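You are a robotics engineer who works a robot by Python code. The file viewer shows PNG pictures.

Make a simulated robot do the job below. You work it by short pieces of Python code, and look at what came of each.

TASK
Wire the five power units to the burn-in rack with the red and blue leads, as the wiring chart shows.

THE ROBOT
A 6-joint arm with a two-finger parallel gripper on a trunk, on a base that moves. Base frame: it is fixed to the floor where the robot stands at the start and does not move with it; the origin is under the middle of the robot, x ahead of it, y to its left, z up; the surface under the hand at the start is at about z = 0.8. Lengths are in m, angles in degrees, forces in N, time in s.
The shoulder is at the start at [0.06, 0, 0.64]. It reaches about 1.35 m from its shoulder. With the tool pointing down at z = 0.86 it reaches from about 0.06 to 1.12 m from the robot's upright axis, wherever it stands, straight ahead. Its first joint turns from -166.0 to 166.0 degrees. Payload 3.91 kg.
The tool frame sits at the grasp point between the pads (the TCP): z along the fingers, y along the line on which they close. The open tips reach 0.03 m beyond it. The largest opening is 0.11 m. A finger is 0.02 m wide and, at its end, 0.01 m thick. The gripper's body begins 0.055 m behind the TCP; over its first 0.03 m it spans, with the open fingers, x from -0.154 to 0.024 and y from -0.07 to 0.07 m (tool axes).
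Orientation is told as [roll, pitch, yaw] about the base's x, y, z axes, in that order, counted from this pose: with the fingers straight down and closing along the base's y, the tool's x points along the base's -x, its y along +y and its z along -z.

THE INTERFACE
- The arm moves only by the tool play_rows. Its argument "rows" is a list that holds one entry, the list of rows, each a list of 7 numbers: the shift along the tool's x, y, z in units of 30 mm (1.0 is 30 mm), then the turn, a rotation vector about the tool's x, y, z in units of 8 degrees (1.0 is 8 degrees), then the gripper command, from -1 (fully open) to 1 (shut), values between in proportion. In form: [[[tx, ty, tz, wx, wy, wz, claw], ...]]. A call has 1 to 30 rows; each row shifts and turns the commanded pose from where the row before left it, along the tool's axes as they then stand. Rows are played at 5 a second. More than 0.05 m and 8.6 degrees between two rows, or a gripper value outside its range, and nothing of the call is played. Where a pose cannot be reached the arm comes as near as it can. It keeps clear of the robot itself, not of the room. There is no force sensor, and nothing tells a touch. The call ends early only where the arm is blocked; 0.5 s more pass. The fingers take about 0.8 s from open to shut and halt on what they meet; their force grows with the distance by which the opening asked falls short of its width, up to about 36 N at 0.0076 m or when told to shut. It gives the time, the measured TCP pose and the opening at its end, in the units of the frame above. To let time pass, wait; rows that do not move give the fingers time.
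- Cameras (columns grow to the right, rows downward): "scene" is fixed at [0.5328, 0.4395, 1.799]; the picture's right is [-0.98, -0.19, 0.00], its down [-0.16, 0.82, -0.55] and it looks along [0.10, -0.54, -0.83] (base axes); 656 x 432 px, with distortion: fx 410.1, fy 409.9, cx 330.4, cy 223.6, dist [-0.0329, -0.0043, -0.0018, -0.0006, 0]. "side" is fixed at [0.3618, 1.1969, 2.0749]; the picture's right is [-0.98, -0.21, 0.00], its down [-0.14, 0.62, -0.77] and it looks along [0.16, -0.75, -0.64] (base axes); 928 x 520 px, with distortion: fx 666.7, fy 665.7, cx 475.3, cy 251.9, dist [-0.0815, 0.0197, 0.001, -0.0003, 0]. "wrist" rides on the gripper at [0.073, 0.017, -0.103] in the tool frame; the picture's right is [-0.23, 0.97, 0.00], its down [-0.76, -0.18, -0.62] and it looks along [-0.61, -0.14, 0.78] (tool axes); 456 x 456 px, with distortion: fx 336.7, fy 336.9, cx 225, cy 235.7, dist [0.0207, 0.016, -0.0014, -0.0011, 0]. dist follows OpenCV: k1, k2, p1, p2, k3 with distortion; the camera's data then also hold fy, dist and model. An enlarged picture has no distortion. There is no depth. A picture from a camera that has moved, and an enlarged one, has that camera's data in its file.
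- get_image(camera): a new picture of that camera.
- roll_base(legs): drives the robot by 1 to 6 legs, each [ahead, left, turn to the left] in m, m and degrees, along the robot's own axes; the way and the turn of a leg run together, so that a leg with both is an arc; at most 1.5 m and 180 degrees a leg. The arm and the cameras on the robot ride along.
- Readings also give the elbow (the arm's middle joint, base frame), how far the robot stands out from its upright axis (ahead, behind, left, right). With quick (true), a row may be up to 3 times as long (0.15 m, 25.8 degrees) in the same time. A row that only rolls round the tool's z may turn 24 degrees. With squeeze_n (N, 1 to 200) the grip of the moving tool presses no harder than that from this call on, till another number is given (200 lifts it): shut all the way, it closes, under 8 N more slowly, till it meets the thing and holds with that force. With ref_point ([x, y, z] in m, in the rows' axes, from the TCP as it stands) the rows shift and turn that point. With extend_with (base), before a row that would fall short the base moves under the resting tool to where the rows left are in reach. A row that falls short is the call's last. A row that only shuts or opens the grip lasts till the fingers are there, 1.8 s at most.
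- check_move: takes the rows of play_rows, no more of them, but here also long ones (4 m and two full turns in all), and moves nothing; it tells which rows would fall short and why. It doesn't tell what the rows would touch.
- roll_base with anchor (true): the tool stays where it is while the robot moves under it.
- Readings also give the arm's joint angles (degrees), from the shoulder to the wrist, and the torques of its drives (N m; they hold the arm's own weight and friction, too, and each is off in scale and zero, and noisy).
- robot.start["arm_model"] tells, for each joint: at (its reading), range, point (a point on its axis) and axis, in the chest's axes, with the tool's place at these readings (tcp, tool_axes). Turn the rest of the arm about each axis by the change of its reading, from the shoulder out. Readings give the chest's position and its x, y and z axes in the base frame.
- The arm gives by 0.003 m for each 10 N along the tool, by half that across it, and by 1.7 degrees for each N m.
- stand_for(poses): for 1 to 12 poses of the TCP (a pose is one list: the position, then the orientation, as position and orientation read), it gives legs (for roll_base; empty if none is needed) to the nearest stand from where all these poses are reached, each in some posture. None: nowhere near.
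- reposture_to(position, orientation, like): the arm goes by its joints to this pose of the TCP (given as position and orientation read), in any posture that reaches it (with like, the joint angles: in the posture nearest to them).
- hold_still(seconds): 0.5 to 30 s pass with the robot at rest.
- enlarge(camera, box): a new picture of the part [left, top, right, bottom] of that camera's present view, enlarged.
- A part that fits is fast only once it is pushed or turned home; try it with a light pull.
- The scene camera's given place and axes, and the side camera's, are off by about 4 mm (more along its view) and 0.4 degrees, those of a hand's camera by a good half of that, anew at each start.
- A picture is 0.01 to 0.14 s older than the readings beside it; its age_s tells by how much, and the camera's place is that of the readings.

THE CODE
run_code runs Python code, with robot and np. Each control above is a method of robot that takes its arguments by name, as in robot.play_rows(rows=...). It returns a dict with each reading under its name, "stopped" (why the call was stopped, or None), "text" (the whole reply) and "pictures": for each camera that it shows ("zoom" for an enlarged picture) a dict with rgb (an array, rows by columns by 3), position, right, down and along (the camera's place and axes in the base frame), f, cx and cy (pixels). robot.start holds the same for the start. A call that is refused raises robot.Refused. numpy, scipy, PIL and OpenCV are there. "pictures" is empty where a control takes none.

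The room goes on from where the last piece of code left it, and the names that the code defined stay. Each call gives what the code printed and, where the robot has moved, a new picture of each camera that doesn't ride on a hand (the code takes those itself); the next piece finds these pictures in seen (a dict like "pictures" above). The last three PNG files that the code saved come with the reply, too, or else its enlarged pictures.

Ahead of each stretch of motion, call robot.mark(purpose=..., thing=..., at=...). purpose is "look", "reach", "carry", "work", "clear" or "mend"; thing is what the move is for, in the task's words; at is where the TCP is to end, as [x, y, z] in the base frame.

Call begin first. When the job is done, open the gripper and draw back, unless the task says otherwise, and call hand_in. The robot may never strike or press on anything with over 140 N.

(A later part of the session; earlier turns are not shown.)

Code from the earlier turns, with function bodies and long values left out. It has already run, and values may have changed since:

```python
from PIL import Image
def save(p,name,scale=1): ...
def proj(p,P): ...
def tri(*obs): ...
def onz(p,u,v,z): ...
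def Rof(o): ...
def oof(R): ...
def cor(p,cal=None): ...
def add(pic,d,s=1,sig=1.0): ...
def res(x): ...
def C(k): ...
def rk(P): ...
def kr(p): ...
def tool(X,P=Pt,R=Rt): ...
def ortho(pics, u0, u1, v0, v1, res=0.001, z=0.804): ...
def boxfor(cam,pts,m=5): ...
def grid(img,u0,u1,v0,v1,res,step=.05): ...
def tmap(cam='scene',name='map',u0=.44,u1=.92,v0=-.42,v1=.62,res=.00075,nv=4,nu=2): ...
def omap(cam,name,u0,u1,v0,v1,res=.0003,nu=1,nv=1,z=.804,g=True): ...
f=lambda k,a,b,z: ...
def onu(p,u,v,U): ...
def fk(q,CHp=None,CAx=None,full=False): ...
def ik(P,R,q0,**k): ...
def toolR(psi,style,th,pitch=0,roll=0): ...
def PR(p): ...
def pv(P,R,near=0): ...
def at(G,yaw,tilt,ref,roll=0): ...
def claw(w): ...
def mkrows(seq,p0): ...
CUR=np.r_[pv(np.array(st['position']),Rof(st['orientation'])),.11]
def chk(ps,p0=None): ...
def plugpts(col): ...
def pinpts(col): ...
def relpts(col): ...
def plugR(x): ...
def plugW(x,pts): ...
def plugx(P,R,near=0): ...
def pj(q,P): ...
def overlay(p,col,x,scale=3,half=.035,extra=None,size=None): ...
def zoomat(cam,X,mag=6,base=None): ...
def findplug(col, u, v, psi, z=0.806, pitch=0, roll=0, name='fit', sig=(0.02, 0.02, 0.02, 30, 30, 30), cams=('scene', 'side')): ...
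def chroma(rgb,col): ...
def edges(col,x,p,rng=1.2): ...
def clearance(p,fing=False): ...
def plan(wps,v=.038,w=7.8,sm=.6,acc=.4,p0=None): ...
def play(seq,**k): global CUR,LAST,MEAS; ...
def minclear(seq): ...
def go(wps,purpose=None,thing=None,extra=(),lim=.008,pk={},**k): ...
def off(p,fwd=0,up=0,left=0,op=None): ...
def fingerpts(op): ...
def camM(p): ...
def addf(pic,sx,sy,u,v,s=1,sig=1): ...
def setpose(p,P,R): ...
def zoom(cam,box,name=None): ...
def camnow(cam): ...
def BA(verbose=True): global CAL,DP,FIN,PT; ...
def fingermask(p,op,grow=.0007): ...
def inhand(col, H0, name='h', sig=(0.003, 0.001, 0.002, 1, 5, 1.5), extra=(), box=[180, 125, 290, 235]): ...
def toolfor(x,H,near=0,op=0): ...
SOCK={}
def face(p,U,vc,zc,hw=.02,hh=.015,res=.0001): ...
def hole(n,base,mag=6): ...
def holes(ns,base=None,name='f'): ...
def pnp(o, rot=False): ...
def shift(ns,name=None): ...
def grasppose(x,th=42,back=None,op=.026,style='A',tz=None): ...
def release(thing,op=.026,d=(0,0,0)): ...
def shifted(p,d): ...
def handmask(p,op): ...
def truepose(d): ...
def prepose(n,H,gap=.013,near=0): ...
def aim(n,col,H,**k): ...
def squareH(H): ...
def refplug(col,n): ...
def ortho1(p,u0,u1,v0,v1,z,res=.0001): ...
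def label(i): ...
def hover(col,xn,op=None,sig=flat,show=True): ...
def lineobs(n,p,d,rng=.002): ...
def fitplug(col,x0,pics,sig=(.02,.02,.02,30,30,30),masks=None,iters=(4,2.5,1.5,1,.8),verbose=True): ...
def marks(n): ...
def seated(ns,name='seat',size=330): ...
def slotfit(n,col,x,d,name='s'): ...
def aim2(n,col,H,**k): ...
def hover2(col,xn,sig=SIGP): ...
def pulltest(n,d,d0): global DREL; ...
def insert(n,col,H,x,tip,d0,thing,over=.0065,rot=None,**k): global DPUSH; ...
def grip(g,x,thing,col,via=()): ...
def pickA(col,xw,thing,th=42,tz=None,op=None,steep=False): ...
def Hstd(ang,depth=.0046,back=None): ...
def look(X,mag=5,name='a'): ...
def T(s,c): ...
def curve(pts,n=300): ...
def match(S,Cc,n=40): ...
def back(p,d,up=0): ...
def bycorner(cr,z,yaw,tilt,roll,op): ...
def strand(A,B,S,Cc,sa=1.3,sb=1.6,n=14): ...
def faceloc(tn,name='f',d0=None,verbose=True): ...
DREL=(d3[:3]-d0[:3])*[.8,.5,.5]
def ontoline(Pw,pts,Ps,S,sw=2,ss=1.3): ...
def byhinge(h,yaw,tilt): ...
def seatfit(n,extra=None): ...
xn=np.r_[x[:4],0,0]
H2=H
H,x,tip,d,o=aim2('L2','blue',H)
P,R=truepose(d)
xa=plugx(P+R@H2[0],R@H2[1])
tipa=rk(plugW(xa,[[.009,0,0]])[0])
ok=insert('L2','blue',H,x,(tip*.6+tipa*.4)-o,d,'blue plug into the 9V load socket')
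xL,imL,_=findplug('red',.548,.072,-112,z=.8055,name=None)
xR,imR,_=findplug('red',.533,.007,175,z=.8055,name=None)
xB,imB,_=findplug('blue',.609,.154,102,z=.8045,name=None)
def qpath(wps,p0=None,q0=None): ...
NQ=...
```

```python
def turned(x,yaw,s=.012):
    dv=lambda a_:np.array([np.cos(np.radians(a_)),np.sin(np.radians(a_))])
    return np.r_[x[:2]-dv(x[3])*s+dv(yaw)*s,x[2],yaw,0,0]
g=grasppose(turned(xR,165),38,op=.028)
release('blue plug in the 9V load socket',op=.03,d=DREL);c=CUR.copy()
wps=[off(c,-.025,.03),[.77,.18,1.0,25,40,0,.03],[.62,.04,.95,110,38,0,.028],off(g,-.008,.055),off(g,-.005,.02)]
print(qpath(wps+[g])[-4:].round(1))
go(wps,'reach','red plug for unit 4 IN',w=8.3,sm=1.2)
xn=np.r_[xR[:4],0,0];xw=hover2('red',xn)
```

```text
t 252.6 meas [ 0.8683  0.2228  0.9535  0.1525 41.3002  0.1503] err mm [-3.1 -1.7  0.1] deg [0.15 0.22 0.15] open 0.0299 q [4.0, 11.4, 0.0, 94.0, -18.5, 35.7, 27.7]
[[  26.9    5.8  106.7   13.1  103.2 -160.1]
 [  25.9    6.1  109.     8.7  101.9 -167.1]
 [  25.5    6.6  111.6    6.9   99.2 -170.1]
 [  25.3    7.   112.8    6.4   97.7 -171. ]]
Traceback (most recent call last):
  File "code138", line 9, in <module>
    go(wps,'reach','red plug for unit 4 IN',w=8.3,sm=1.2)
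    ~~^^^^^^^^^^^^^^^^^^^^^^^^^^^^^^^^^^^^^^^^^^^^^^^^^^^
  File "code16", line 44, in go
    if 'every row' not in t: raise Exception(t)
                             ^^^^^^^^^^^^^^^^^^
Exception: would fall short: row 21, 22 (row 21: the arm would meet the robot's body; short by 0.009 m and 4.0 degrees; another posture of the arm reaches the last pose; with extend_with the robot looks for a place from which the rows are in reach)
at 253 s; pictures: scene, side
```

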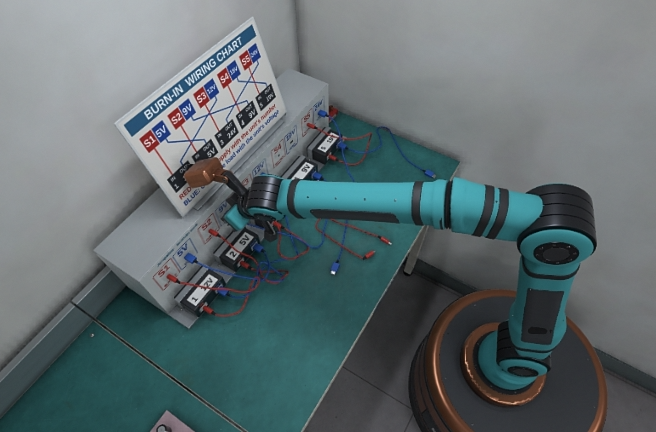

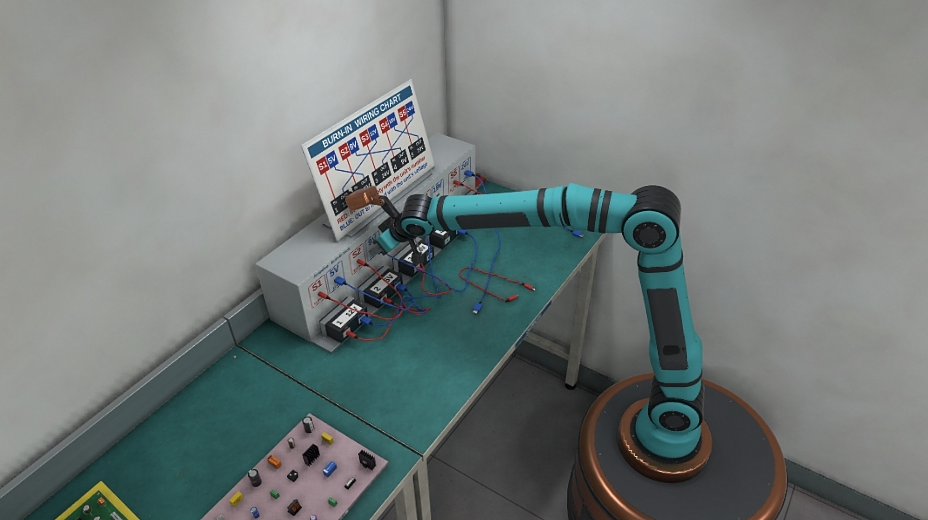

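```python
def ok_(wps):
    seq=plan(wps,w=8.3,sm=1.2);ix=np.unique(np.linspace(0,len(seq)-1,min(30,len(seq))).round().astype(int))
    t=robot.check_move(rows=[mkrows(seq[ix],CUR)])['text'];return 'OK' if 'every row' in t else t[:110]
for yaw in(165,160,155,150,-165):
    for th in(34,36,38):
        g=grasppose(turned(xR,yaw),th,op=.028);s=np.sign(yaw)
        wps=[off(c,-.025,.03),[.77,.18,1.0,25*s,40,0,.03],[.62,.04,.92,110*s,th,0,.028],off(g,-.008,.04),off(g,-.005,.02),g]
        print(yaw,th,ok_(wps))
```

```text
165 34 OK
165 36 OK
165 38 OK
160 34 OK
160 36 OK
160 38 OK
155 34 OK
155 36 OK
155 38 OK
150 34 OK
150 36 OK
150 38 OK
-165 34 OK
-165 36 OK
-165 38 OK
at 253 s; pictures: scene, side
```

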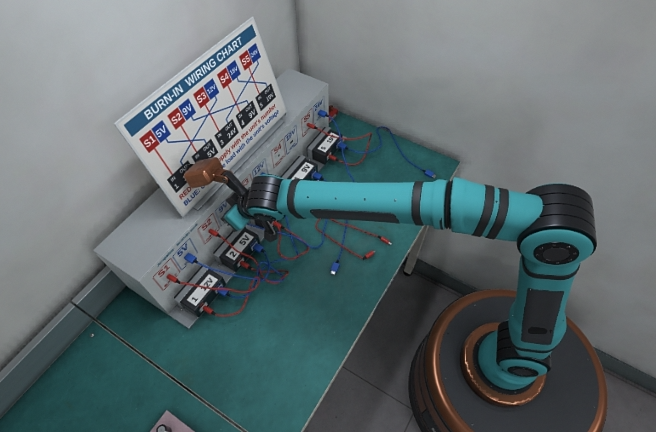

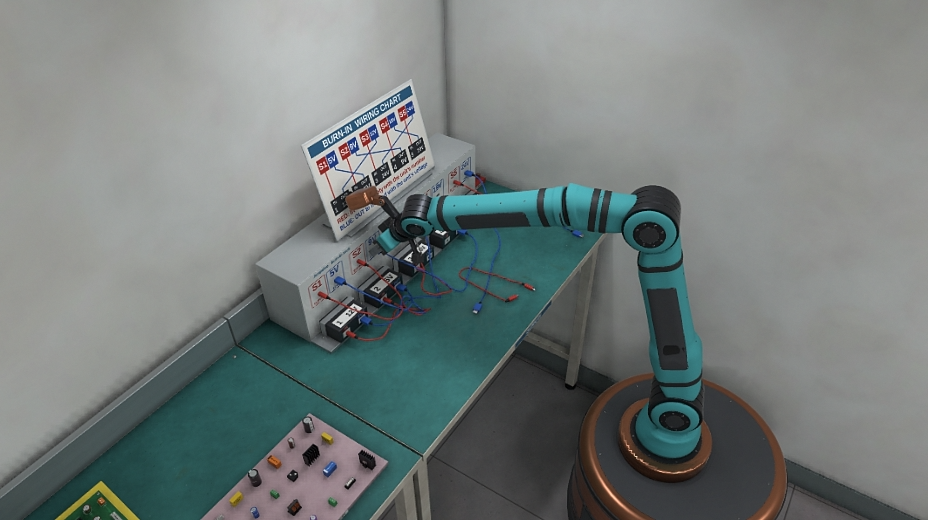

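```python
g=grasppose(turned(xR,164.5),36,op=.028)
wps=[off(c,-.025,.03),[.77,.18,1.0,25,38,0,.03],[.62,.04,.925,110,34,0,.028],off(g,-.008,.04),off(g,-.005,.019)]
go(wps,'reach','red plug for unit 4 IN',w=8.3,sm=1.2)
xn=np.r_[xR[:4],0,0];xw=hover2('red',xn)
```

```text
22 rows {'table': 0.075, 'wall': 0.25, 'units': 0.113, 'rack': 0.046, 'chart': 0.027} {'table': 0.0185, 'units': 0.0765, 'rack': 0.0114}
t 258.1 meas [  0.5499   0.002    0.8486 164.5027  36.1002  -0.1616] err mm [-2.2 -1.1 -0. ] deg [ 0.    0.1  -0.16] open 0.0279 q [25.5, 5.4, 0.0, 111.9, 6.4, 98.1, -170.6]
red [  0.5199   0.0105   0.8069 174.4742  -0.6371  -0.    ] n [75] med 0.16
at 258 s; pictures: scene, side, h.png
```

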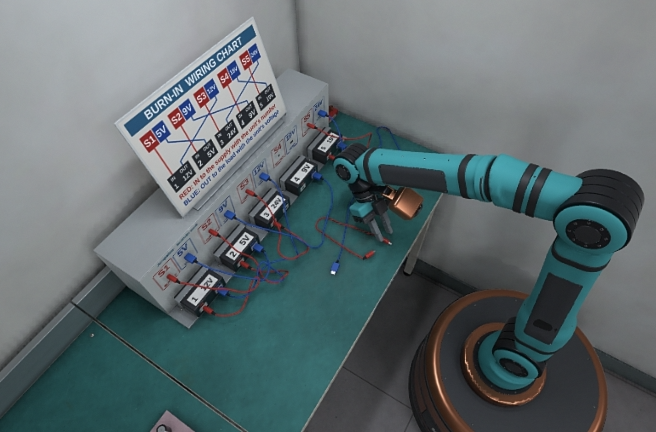

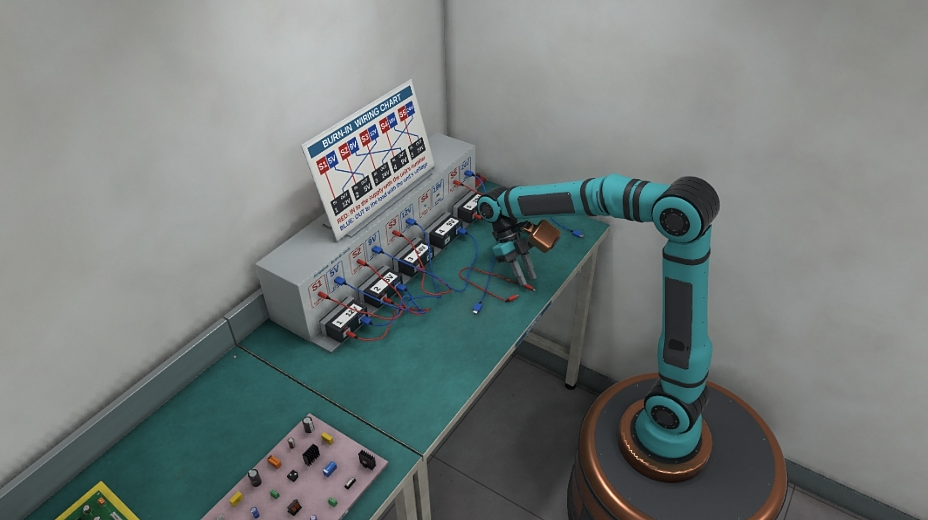

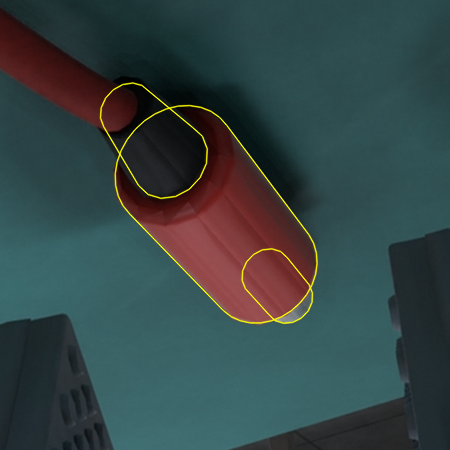

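```python
xt=turned(xw,164.5)
H=pickA('red',xt,'red plug for unit 4 IN',th=36,tz=xw[2]-.0062,op=.026)
H2,x,_=inhand('red',H,name='h0',sig=(.001,.001,.002,4,3,1))
```

```text
({'table': 0.057, 'wall': 0.296, 'units': 0.13, 'rack': 0.16, 'chart': 0.182}, {'table': 0.0007, 'units': 0.2278, 'rack': 0.3028})
t 259.5 meas [  0.546    0.005    0.8307 164.538   36.0002   0.1618] err mm [-1.9  0.1 -0.2] deg [0.04 0.   0.16] open 0.0103 q [25.3, 5.6, 0.0, 113.6, 6.3, 96.1, -170.5]
red [  0.52     0.0125   0.8067 164.5441   0.8782  -0.    ] n [37] med 0.46
in tool [-0.0092  0.0002  0.0366] axis [-0.8179  0.0008  0.5753] tilt 35.1
at 260 s; pictures: scene, side, h0.png
```

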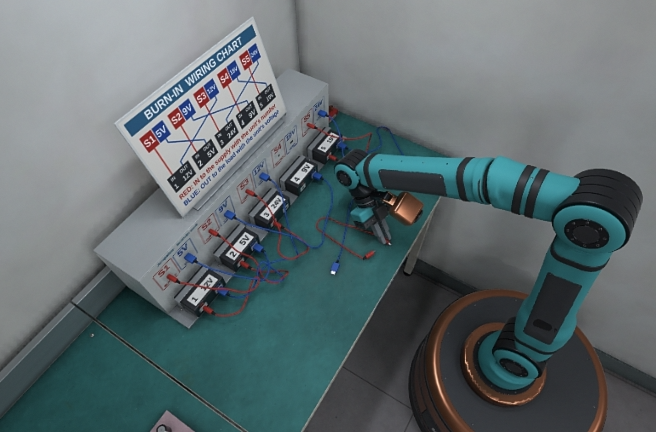

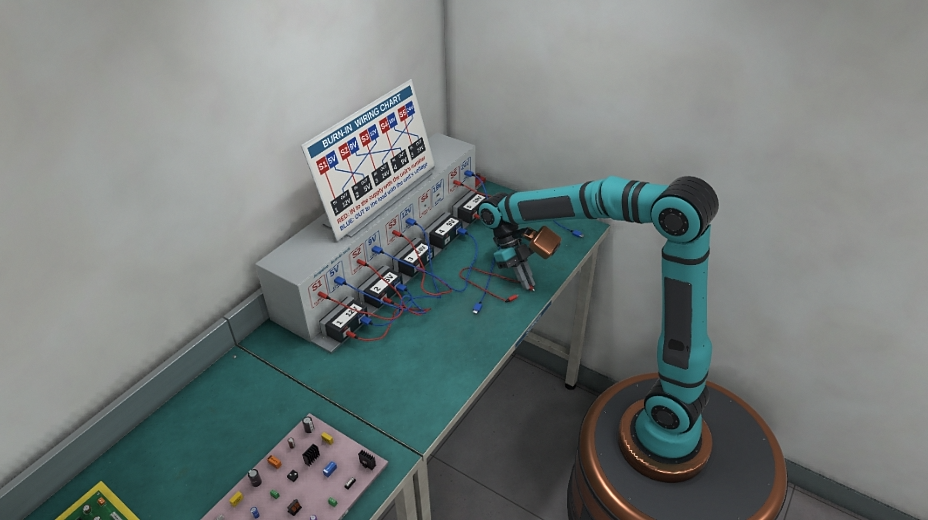

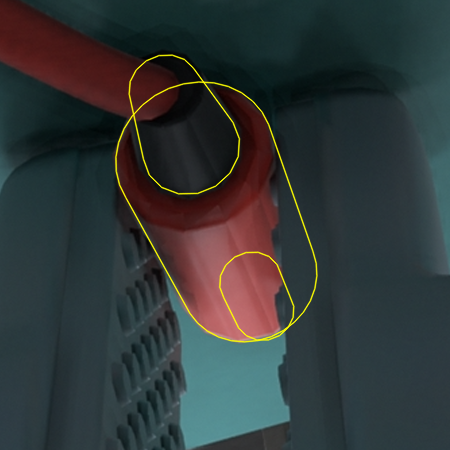

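```python
pre=prepose('I4',H,gap=.0125);T_=pre[4];print(pre,clearance(pre))
go([[.556,.002,.862,152,T_,0,0],[.61,-.015,.895,95,T_,0,0],[.70,-.02,.895,25,T_,0,0],off(pre,-.025,.014),pre],'carry','red lead to unit 4 IN',v=.022,w=8.3,sm=1.2)
H,x,tip,d,o=aim2('I4','red',H)
Image.open('h.png').save('h1.png');Image.open('f.png').save('f1.png');look([.69,.03,.82],mag=4.5,name='k');Image.open('h1.png').save('h2.png')
```

```text
[ 0.7836 -0.0134  0.8525  0.     36.      0.      0.    ] {'table': 0.07885701204787843, 'wall': 0.3146, 'units': 0.054151143099814725, 'rack': 0.028301546577589987, 'chart': 0.05532882486453961}
23 rows {'table': 0.064, 'wall': 0.18, 'units': 0.054, 'rack': 0.028, 'chart': 0.055} {'table': 0.0075, 'units': 0.0147, 'rack': 0.0897}
t 264.5 meas [ 0.7833 -0.0137  0.8526  0.4968 36.0004  0.2427] err mm [-0.3 -0.3  0.1] deg [0.5  0.   0.24] open 0.0103 q [24.1, 4.7, 0.0, 112.2, 5.4, 27.1, -7.8]
hand shift mm [-0.35  0.91 -1.04] deg [0.22 0.06 0.48] {'O3': 48, 'I4': 3, 'O4': 30} med 0.07
red [ 0.8123 -0.0129  0.8284  0.849   0.7228 -0.    ] n [37] med 0.29
in tool [-0.009   0.0005  0.0364] axis [-0.8163  0.0148  0.5775] tilt 35.3
plug [ 0.812  -0.0117  0.8273  1.3248  0.6637  0.2238] tip-socket mm [-3.85  1.86 -1.19]
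socket off model mm [0.  0.1 0. ] score 625
tip-hole [-3.85  1.76 -1.19]
at 265 s; pictures: scene, side, k1.png, k2.png, h2.png
```

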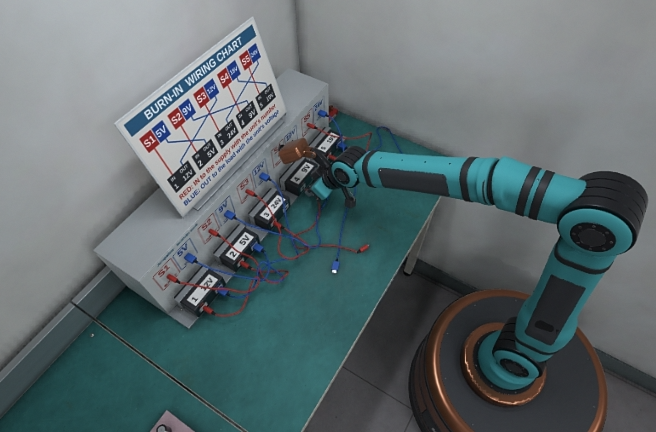

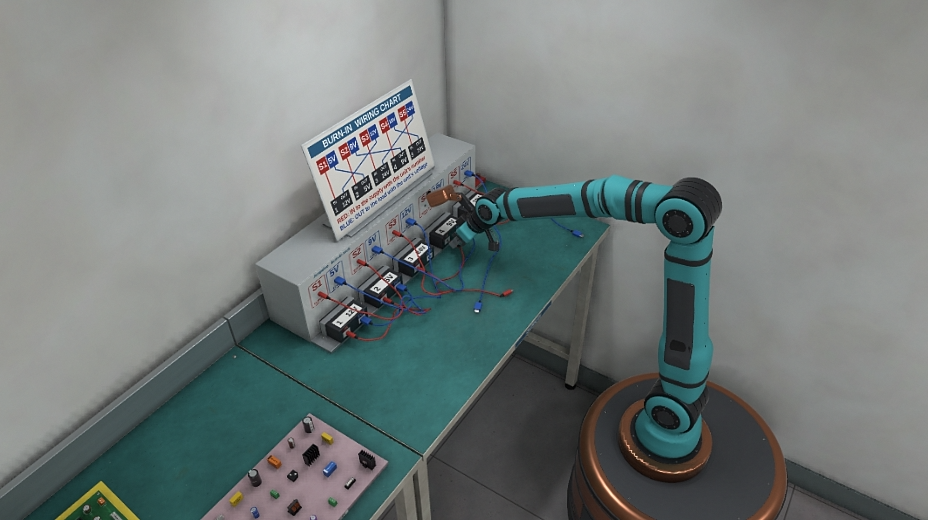

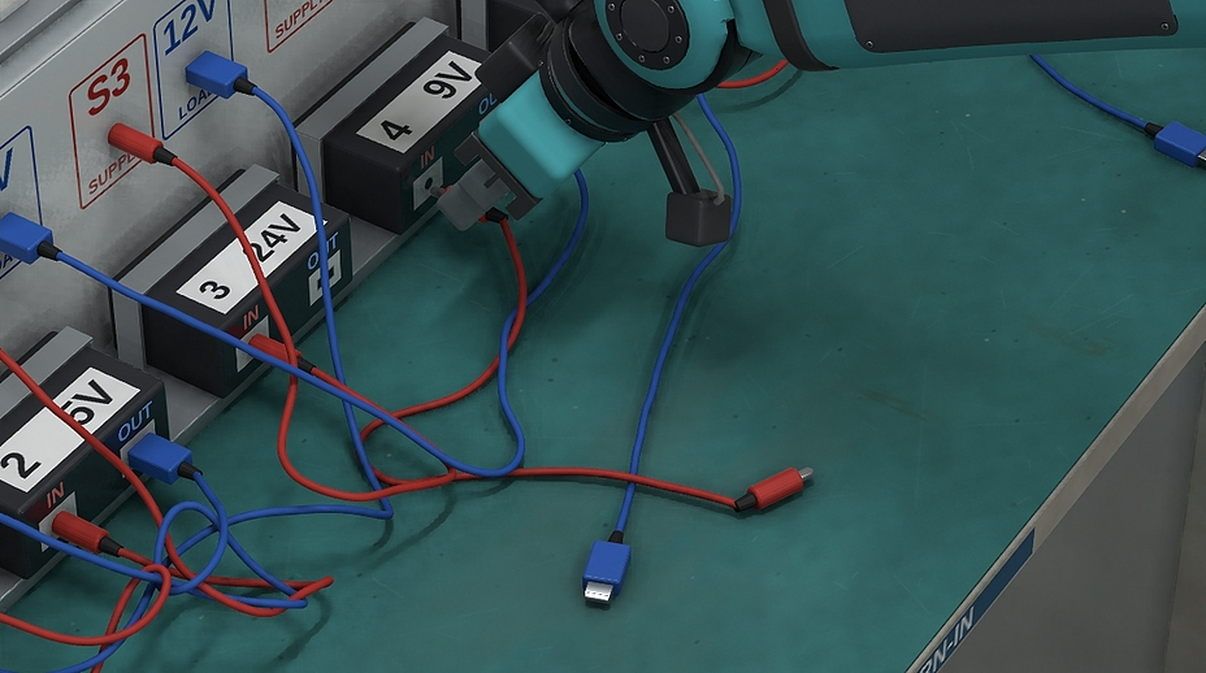

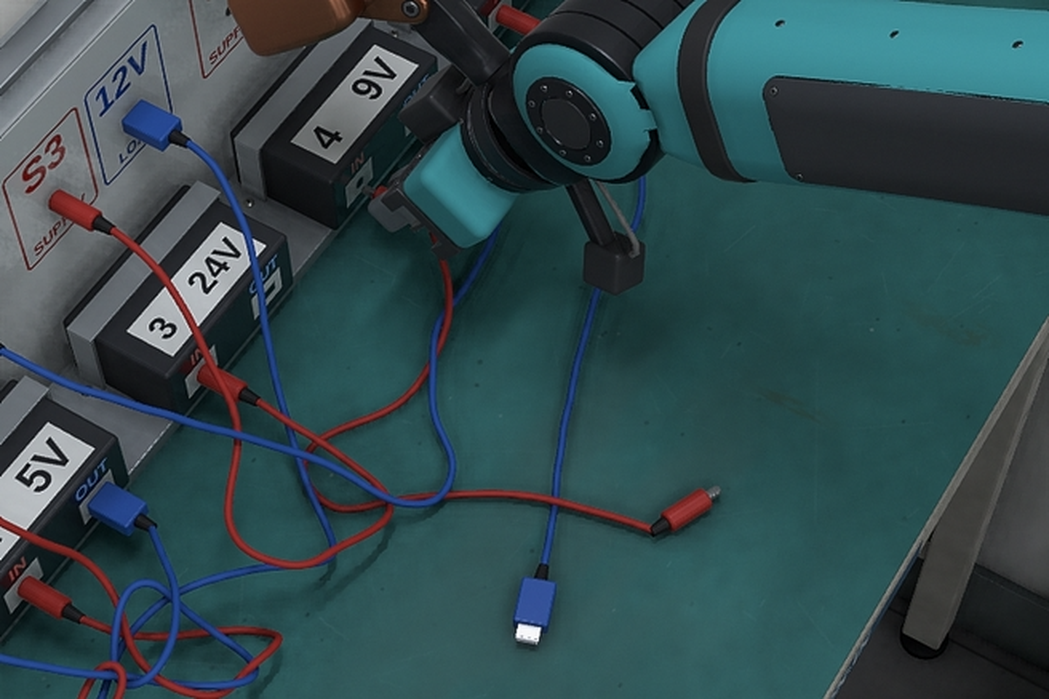

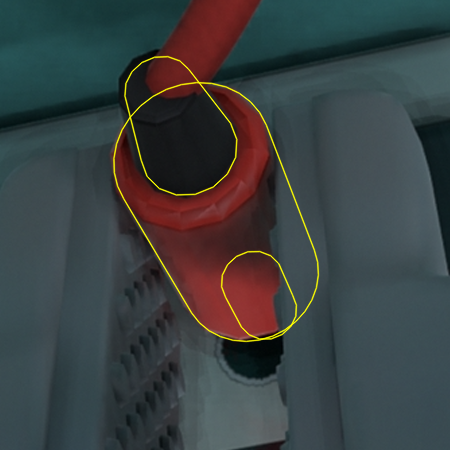

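```python
ok=insert('I4','red',H,x,tip-[0,.00015,0],d,'red plug into unit 4 IN');print(ok)
xL,imL,_=findplug('red',.567,.071,-112,z=.8055)
```

```text
t 265.8 meas [ 0.7909 -0.0148  0.8536  0.4951 35.6004  0.2439] err mm [-5.5  0.3 -0.1] deg [ 0.5  -0.4   0.24] open 0.0103 q [24.2, 5.7, 0.0, 110.8, 5.6, 28.0, -8.1]
lag 5.2 torque -2.91 before -1.02
t 266.6 meas [ 0.7947 -0.0154  0.8547  0.5511 35.2007  0.3269] err mm [-8.2 -0.3  1. ] deg [ 0.55 -0.8   0.33] open 0.0103 q [24.1, 6.2, 0.0, 110.1, 5.3, 28.7, -7.8]
torque -5.09
hand shift mm [-7.21  1.07 -0.63] deg [0.33 0.73 0.68] {'O3': 34, 'I4': 2, 'O4': 31} med 0.04
red [ 0.8317 -0.0147  0.8297  0.5525  1.6816 -0.    ] n [38] med 0.43
in tool [-0.0091  0.0004  0.0363] axis [-0.8259  0.0096  0.5638] tilt 34.3
plug [ 0.8245 -0.0133  0.8287  1.2294  0.9606  0.3405] tip-socket mm [8.65 0.26 0.28]
gap at push 0.3
t 267.3 meas [ 0.7947 -0.0157  0.8525  0.6567 36.2007  0.3228] err mm [ 0.  -0.7 -1.4] deg [0.66 0.2  0.32] open 0.0103 q [24.2, 5.7, 0.0, 110.8, 6.0, 27.3, -8.5]
torque 0.27
hand shift mm [ 1.    1.08 -1.22] deg [0.26 0.03 0.63] {'O3': 34, 'I4': 2, 'O4': 31} med 0.04
hand moved -0.1, held back by 1.3
True
red [  0.5691   0.0535   0.8022 -57.9483 -44.2524  -0.    ] n [33, 44] med 0.78
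at 267 s; pictures: scene, side, f.png, fit.png
```

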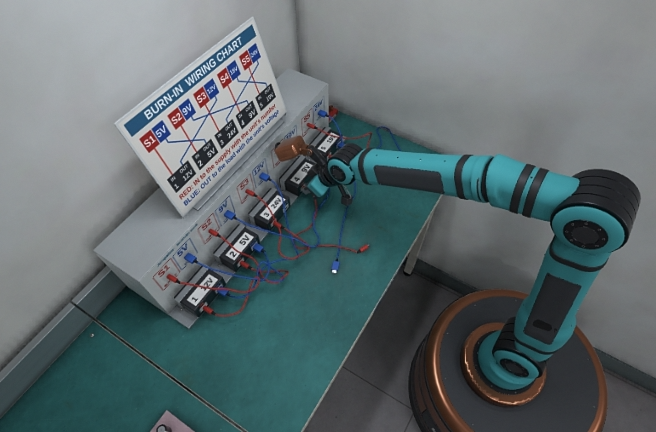

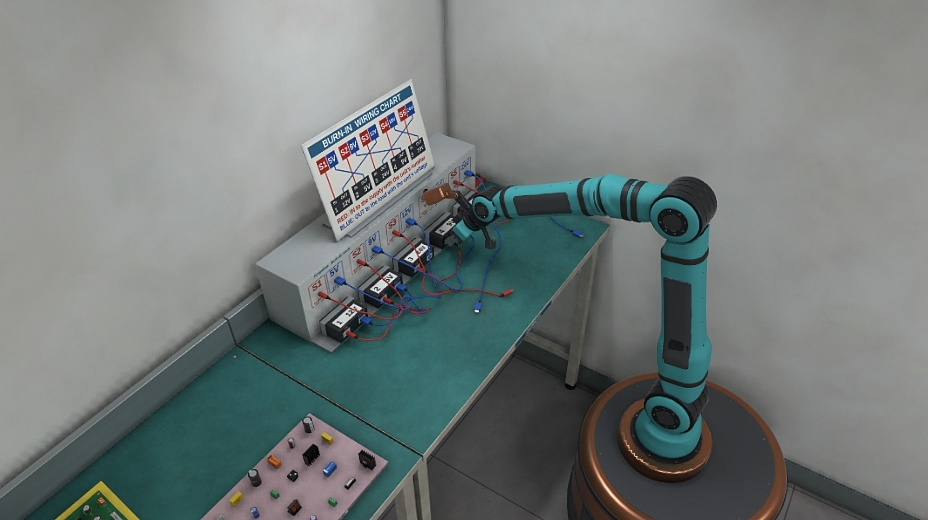

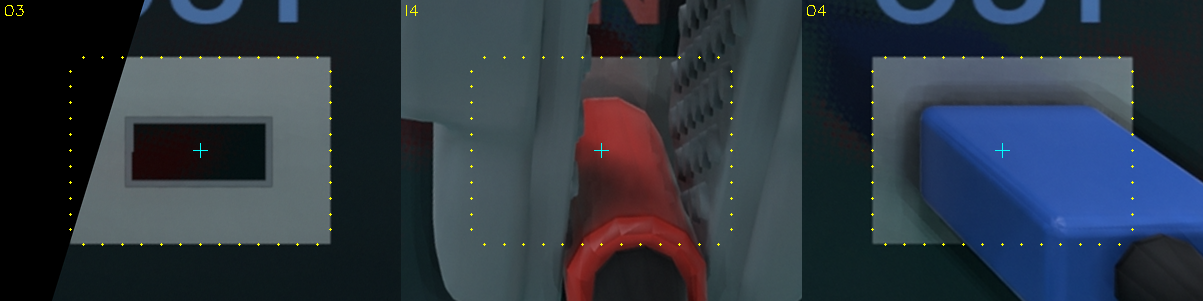

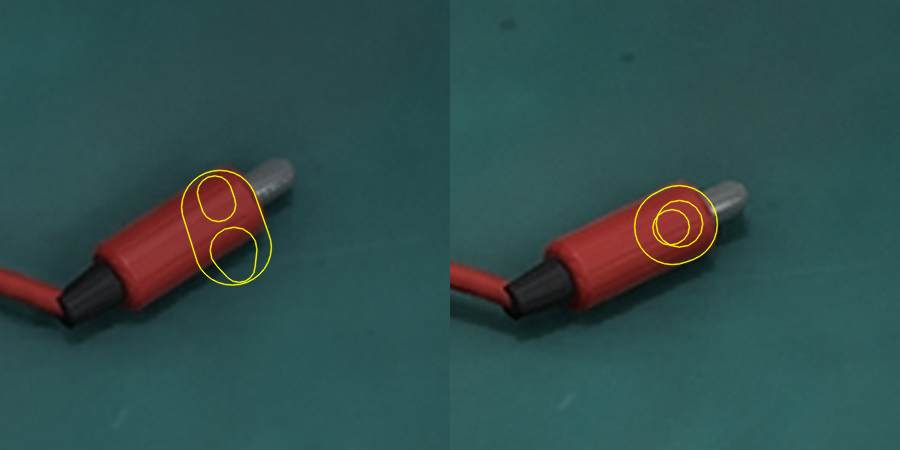

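```python
xL,imL,_=findplug('red',.572,.066,-112,z=.8055,sig=(.02,.02,.002,30,5,5))
assert abs(xL[4])<4 and abs(xL[2]-.8055)<.002
xn=np.r_[xL[:4],0,0];g=grasppose(xn,42,op=.026);print(g)
release('red plug in unit 4 IN',op=.026,d=DREL);c=CUR.copy()
wps=[off(c,-.012,.04),[.72,.01,.935,-25,38,0,.026],[.61,.075,.91,-85,42,0,.026],off(g,-.008,.05),off(g,-.005,.02)]
go(wps,'reach','red plug for S4',w=8.3,sm=1.2)
xw=hover2('red',xn)
```

```text
red [   0.5655    0.0516    0.8052 -112.8488   -0.0378   -0.    ] n [82, 82] med 0.17
[   0.5774    0.0797    0.8285 -112.8488   42.        0.        0.026 ]
t 268.0 meas [ 0.7929 -0.015   0.8524  0.055  35.9007  0.324 ] err mm [-2.8 -0.1 -1.4] deg [ 0.06 -0.1   0.32] open 0.0262 q [24.1, 5.8, 0.0, 110.8, 4.9, 27.6, -7.0]
16 rows {'table': 0.062, 'wall': 0.311, 'units': 0.069, 'rack': 0.022, 'chart': 0.053} {'table': 0.0195, 'units': 0.0089, 'rack': 0.0839}
t 272.5 meas [   0.5778    0.0819    0.8469 -112.4464   42.       -0.0743] err mm [-1.5 -2.4 -1.6] deg [ 0.4   0.   -0.07] open 0.0262 q [2.5, 5.1, 0.0, 113.7, -30.5, 91.2, 138.3]
red [   0.5667    0.0535    0.8065 -113.2705   -0.3898    0.    ] n [67] med 0.21
at 272 s; pictures: scene, side, fit.png, h.png
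```

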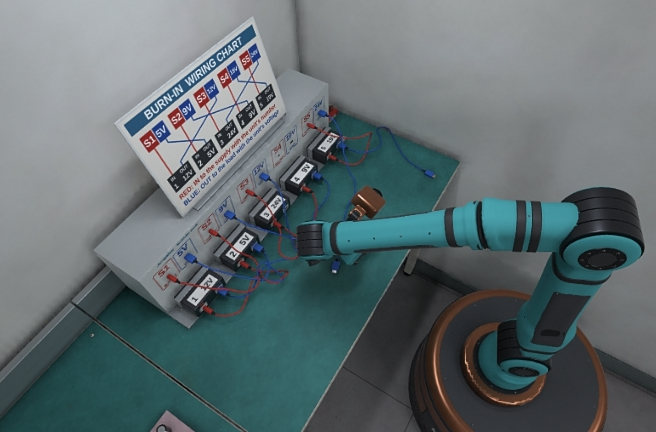

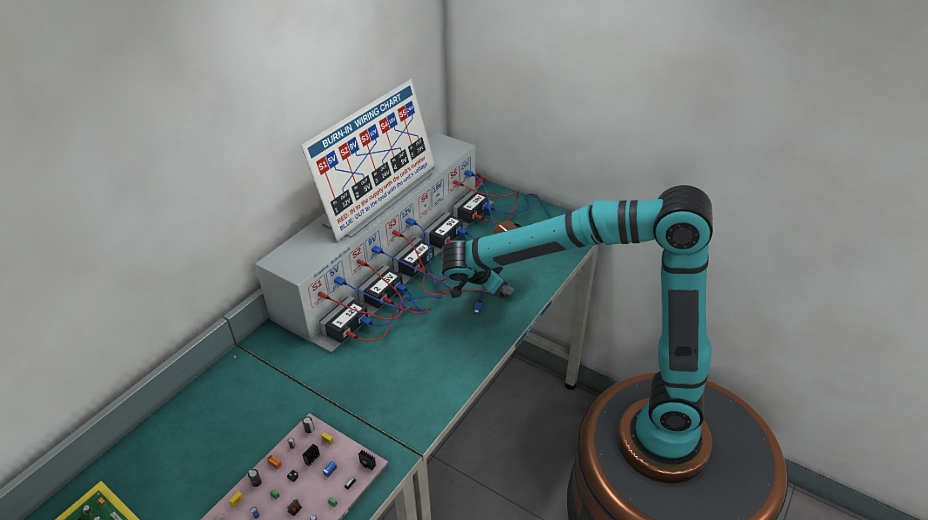

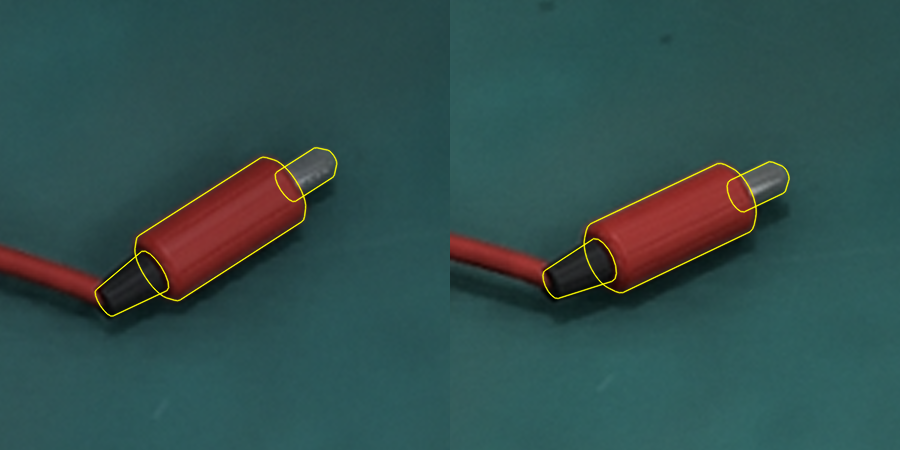

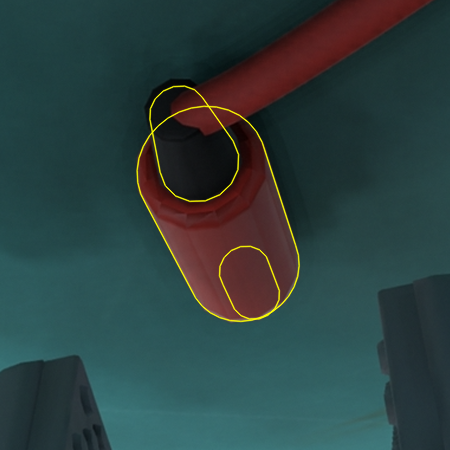

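```python
xw[4]=0
H=pickA('red',xw,'red plug for S4',th=42,tz=xw[2]-.0060,op=.026)
pre=prepose('S4',H,gap=.0125);T_=pre[4];print(pre,clearance(pre))
go([[.572,.04,.855,-108,T_,0,0],[.575,-.075,.875,-80,T_,0,0],[.68,-.07,.94,-35,T_,0,0],[.79,-.02,.955,-5,T_,0,0],off(pre,-.02,0),pre],'carry','red lead of unit 4 to S4',v=.026,w=8.3,sm=1.2)
H,x,tip,d,o=aim2('S4','red',H)
Image.open('h.png').save('h1.png');look([.72,.05,.82],mag=4.5,name='k');Image.open('h1.png').save('h2.png')
```

```text
({'table': 0.043, 'wall': 0.383, 'units': 0.13, 'rack': 0.199, 'chart': 0.203}, {'table': 0.0005, 'units': 0.1985, 'rack': 0.2735})
t 274.0 meas [   0.5764    0.081     0.8291 -112.9133   42.0002   -0.1486] err mm [-2.4 -0.5 -0.3] deg [ 0.36  0.   -0.15] open 0.0103 q [2.7, 5.9, 0.0, 115.0, -30.3, 89.6, 139.5]
[ 0.8568 -0.0114  0.9517  0.     42.      0.      0.    ] {'table': 0.16475854454493888, 'wall': 0.3166, 'units': 0.10775854454493894, 'rack': 0.05077104906142771, 'chart': 0.03176296000524609}
20 rows {'table': 0.048, 'wall': 0.226, 'units': 0.108, 'rack': 0.051, 'chart': 0.032} {'table': 0.0055, 'units': 0.0635, 'rack': 0.0147}
t 279.4 meas [ 0.854  -0.0107  0.9507  0.1876 41.9007  0.2977] err mm [-2.8  0.7 -1. ] deg [ 0.19 -0.1   0.3 ] open 0.0103 q [23.6, 7.3, 0.0, 99.7, 4.6, 30.9, -6.1]
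hand shift mm [-2.25  0.22 -1.71] deg [0.26 0.12 0.28] {'L3': 40, 'S4': 26, 'L4': 50} med 0.16
red [ 0.8873 -0.0111  0.9287  0.0554 -0.1141  0.    ] n [37] med 0.26
in tool [-0.0073  0.0003  0.0375] axis [-0.7418  0.001   0.6706] tilt 42.1
plug [ 0.8851 -0.0108  0.9269  0.3402 -0.2373  0.2601] tip-socket mm [-5.72  0.7  -1.83]
socket off model mm [ 0.   -0.15  0.05] score 487
tip-hole [-5.72  0.85 -1.88]
at 279 s; pictures: scene, side, k1.png, k2.png, h2.png
```

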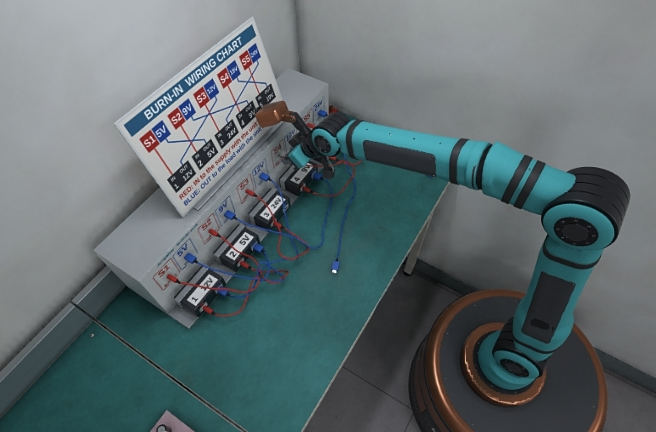

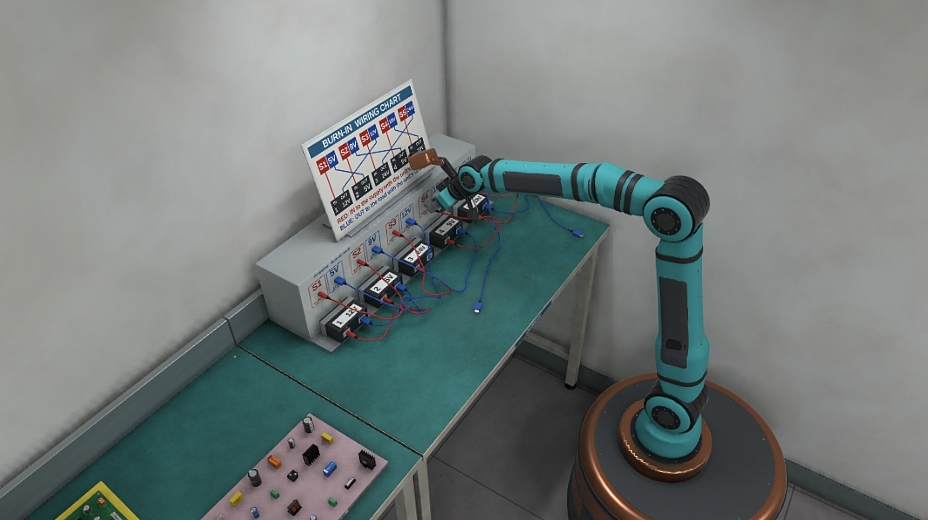

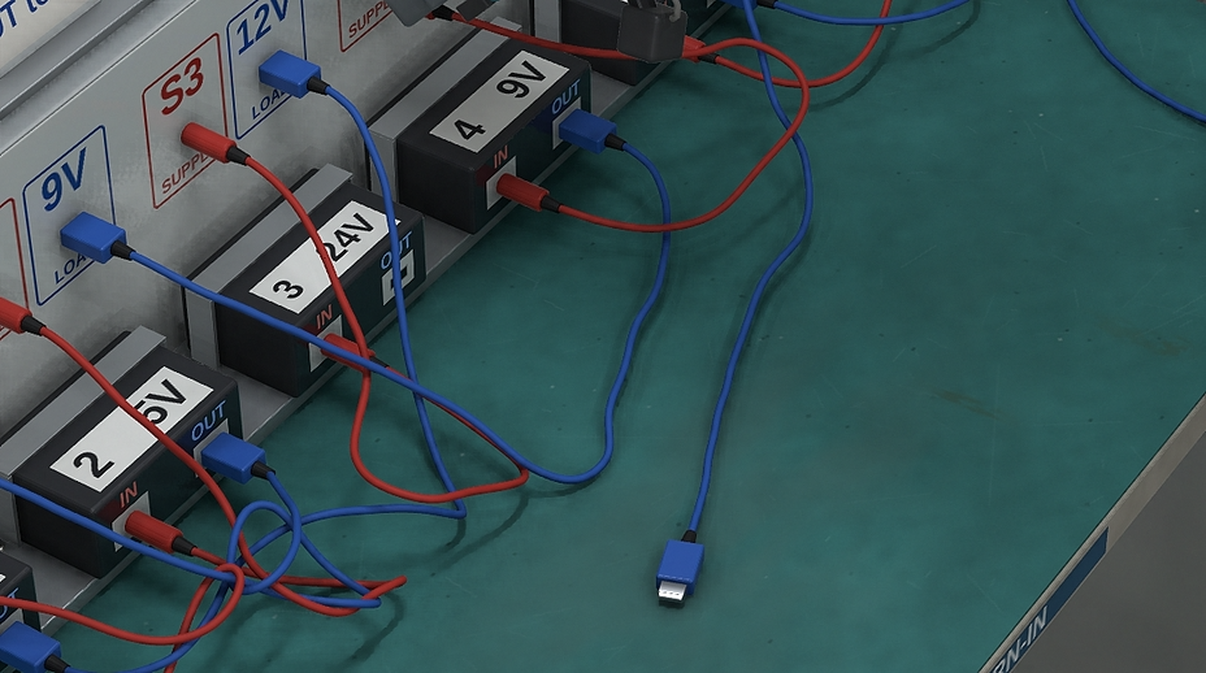

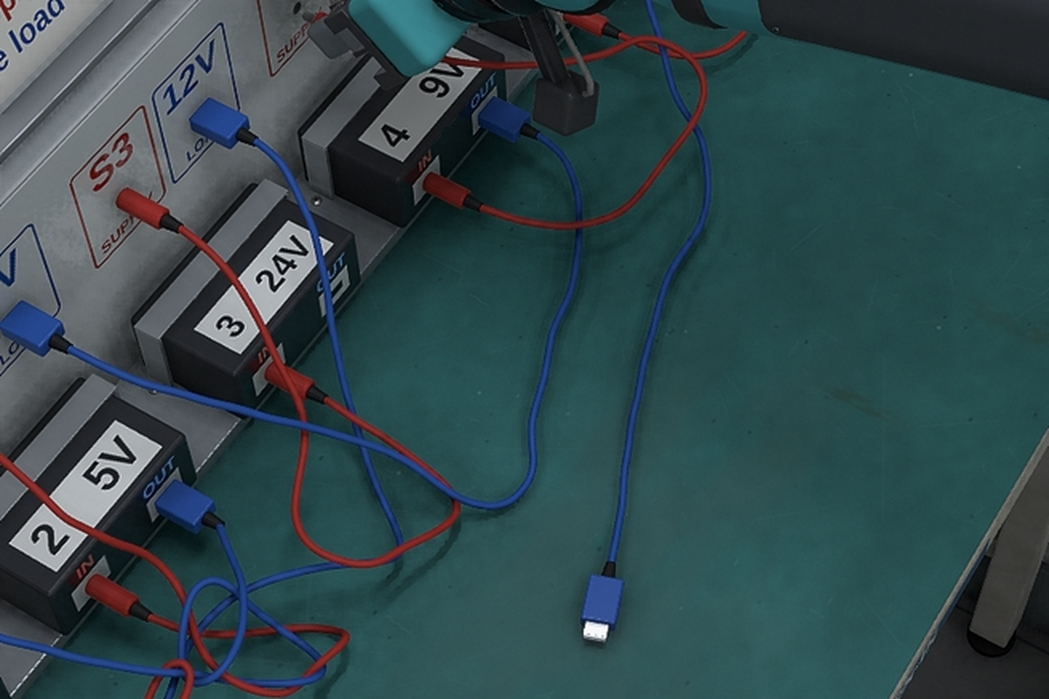

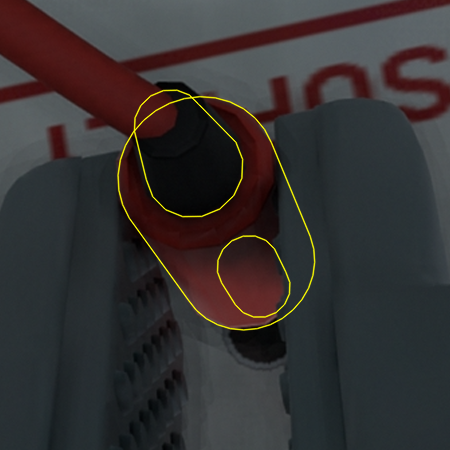

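```python
ok=insert('S4','red',H,x,tip-o*.5,d,'red plug into S4');print(ok)
xB,imB,_=findplug('blue',.609,.154,108,z=.8045,sig=(.02,.02,.002,30,5,5))
A=zoomat('side',kr([.72,.05,.82]),4.5);B=zoomat('scene',kr([.72,.05,.82]),4.5*.75)
print(strand(A,B,[(328,90),(362,125),(385,185),(397,270),(407,350),(420,410),(440,465)],[(255,142),(292,178),(315,240),(330,320),(348,400),(368,460),(385,510)],n=10).round(3))
```

```text
t 280.8 meas [ 0.8679 -0.0118  0.9532  0.2861 41.6007  0.2991] err mm [-3.7  0.4 -0.3] deg [ 0.29 -0.4   0.3 ] open 0.0103 q [23.6, 8.6, 0.0, 97.7, 4.2, 32.0, -5.7]
lag 1.4 torque -2.66 before -1.06
t 281.6 meas [ 0.869  -0.013   0.9541  0.1829 41.0007  0.3019] err mm [-9.1 -0.8  0.6] deg [ 0.18 -1.    0.3 ] open 0.0103 q [23.6, 9.0, 0.0, 97.2, 4.2, 32.9, -5.7]
torque -5.88
hand shift mm [-9.46  0.75 -0.78] deg [0.13 0.91 0.07] {'L3': 33, 'S4': 36, 'L4': 49} med 0.24
red [ 0.9086 -0.012   0.9304 -0.3134 -0.3368  0.    ] n [36] med 0.28
in tool [-0.0072  0.0001  0.0376] axis [-0.7392 -0.0055  0.6735] tilt 42.3
plug [ 0.8991 -0.0113  0.9291 -0.2453 -1.2431  0.1226] tip-socket mm [8.33 0.11 0.24]
gap at push 0.7
t 282.2 meas [ 0.8687 -0.013   0.9536  0.1201 41.7004  0.224 ] err mm [-0.7 -1.1 -0.4] deg [ 0.12 -0.3   0.22] open 0.0103 q [23.6, 8.6, 0.0, 97.8, 4.3, 31.8, -5.9]
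torque -1.68
hand shift mm [-0.8   0.47 -1.55] deg [0.12 0.43 0.05] {'L3': 34, 'S4': 36, 'L4': 51} med 0.23
hand moved 0.0, held back by 1.4
True
blue [  0.605    0.1638   0.805  110.6919   1.3209  -1.3127] n [95, 86] med 0.14
[[0.863 0.076 0.929]
 [0.844 0.076 0.918]
 [0.825 0.087 0.909]
 [0.808 0.103 0.901]
 [0.796 0.115 0.887]
 [0.79  0.121 0.866]
 [0.783 0.127 0.846]
 [0.776 0.132 0.825]
 [0.765 0.139 0.808]
 [0.744 0.156 0.805]]
at 282 s; pictures: scene, side, f.png, fit.png
```

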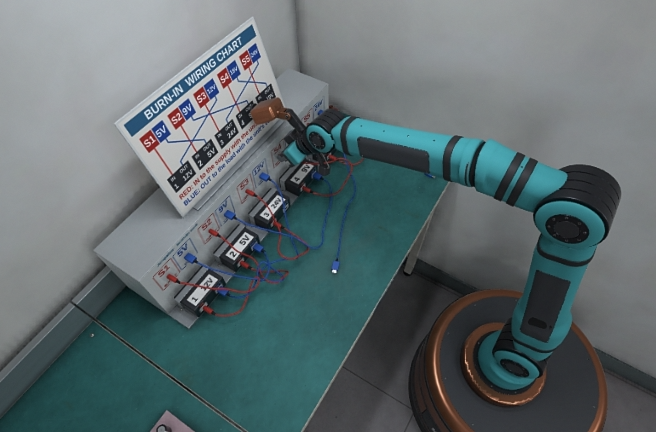

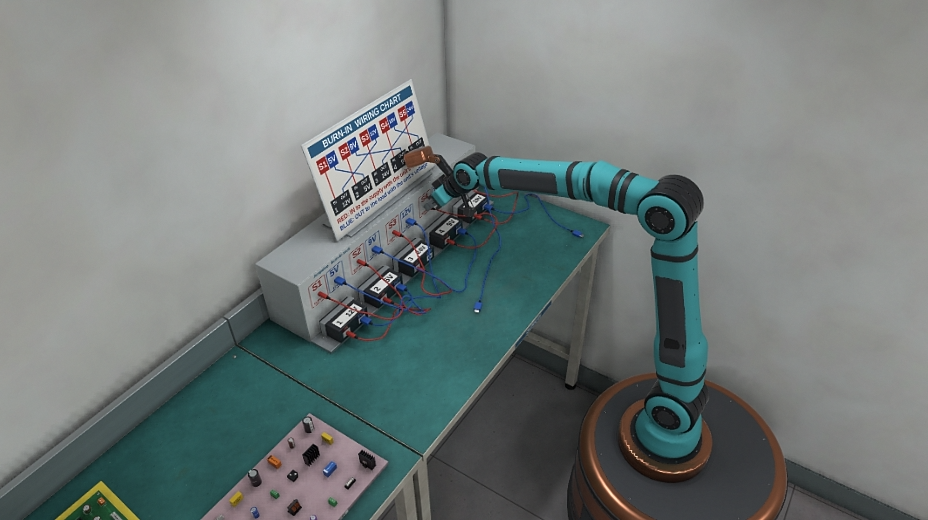

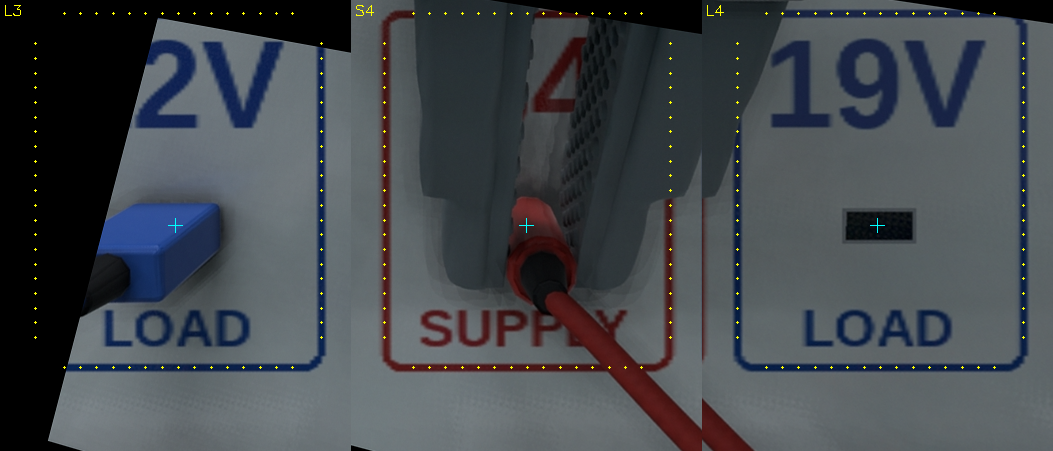

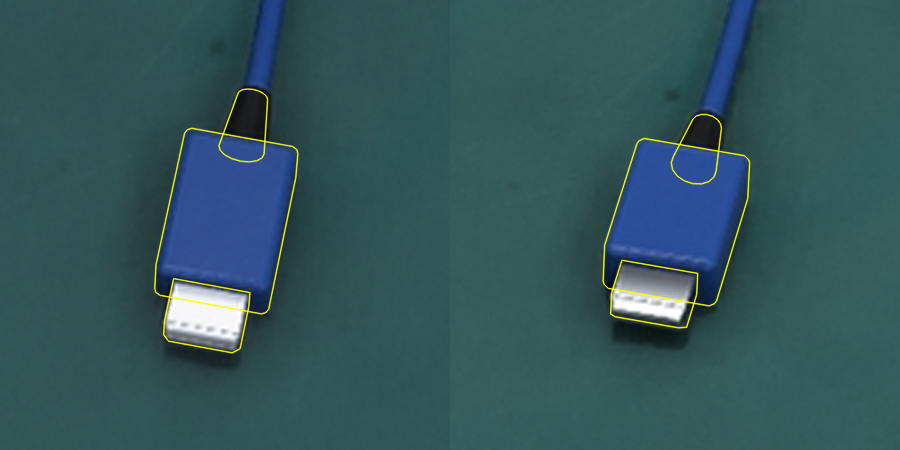

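```python
xn=np.r_[xB[:4],0,0];g=grasppose(xn,38,op=.03);print(g)
release('red plug in S4',op=.026,d=DREL);c=CUR.copy()
wps=[off(c,-.025,.03),[.76,.02,1.0,22,40,0,.03],[.645,.10,.93,85,38,0,.03],off(g,-.008,.055),off(g,-.005,.02)]
go(wps,'reach','blue plug for unit 3 OUT',w=8.3,sm=1.2)
xw=hover2('blue',xn)
seated(['L2','I4','S4','O4'])
```

```text
[  0.6154   0.1364   0.8293 110.6919  38.       0.       0.03  ]
t 282.9 meas [ 0.8692 -0.0126  0.9537  0.2867 42.0002 -0.1486] err mm [-1.3 -0.8 -0.4] deg [ 0.29  0.   -0.15] open 0.0263 q [23.5, 8.6, 0.0, 97.8, 3.6, 31.5, -5.4]
16 rows {'table': 0.071, 'wall': 0.272, 'units': 0.116, 'rack': 0.049, 'chart': 0.031} {'table': 0.0195, 'units': 0.0768, 'rack': 0.0125}
t 286.6 meas [  0.6155   0.132    0.8493 110.8442  38.2002   0.1572] err mm [-1.6  0.3  0. ] deg [0.15 0.2  0.16] open 0.0292 q [21.5, 4.7, 0.0, 113.1, 35.7, 80.5, -123.6]
blue [  0.6065   0.1648   0.8043 110.0864   0.1413  -0.4487] n [98] med 0.13
at 287 s; pictures: scene, side, h.png, seat.png
```

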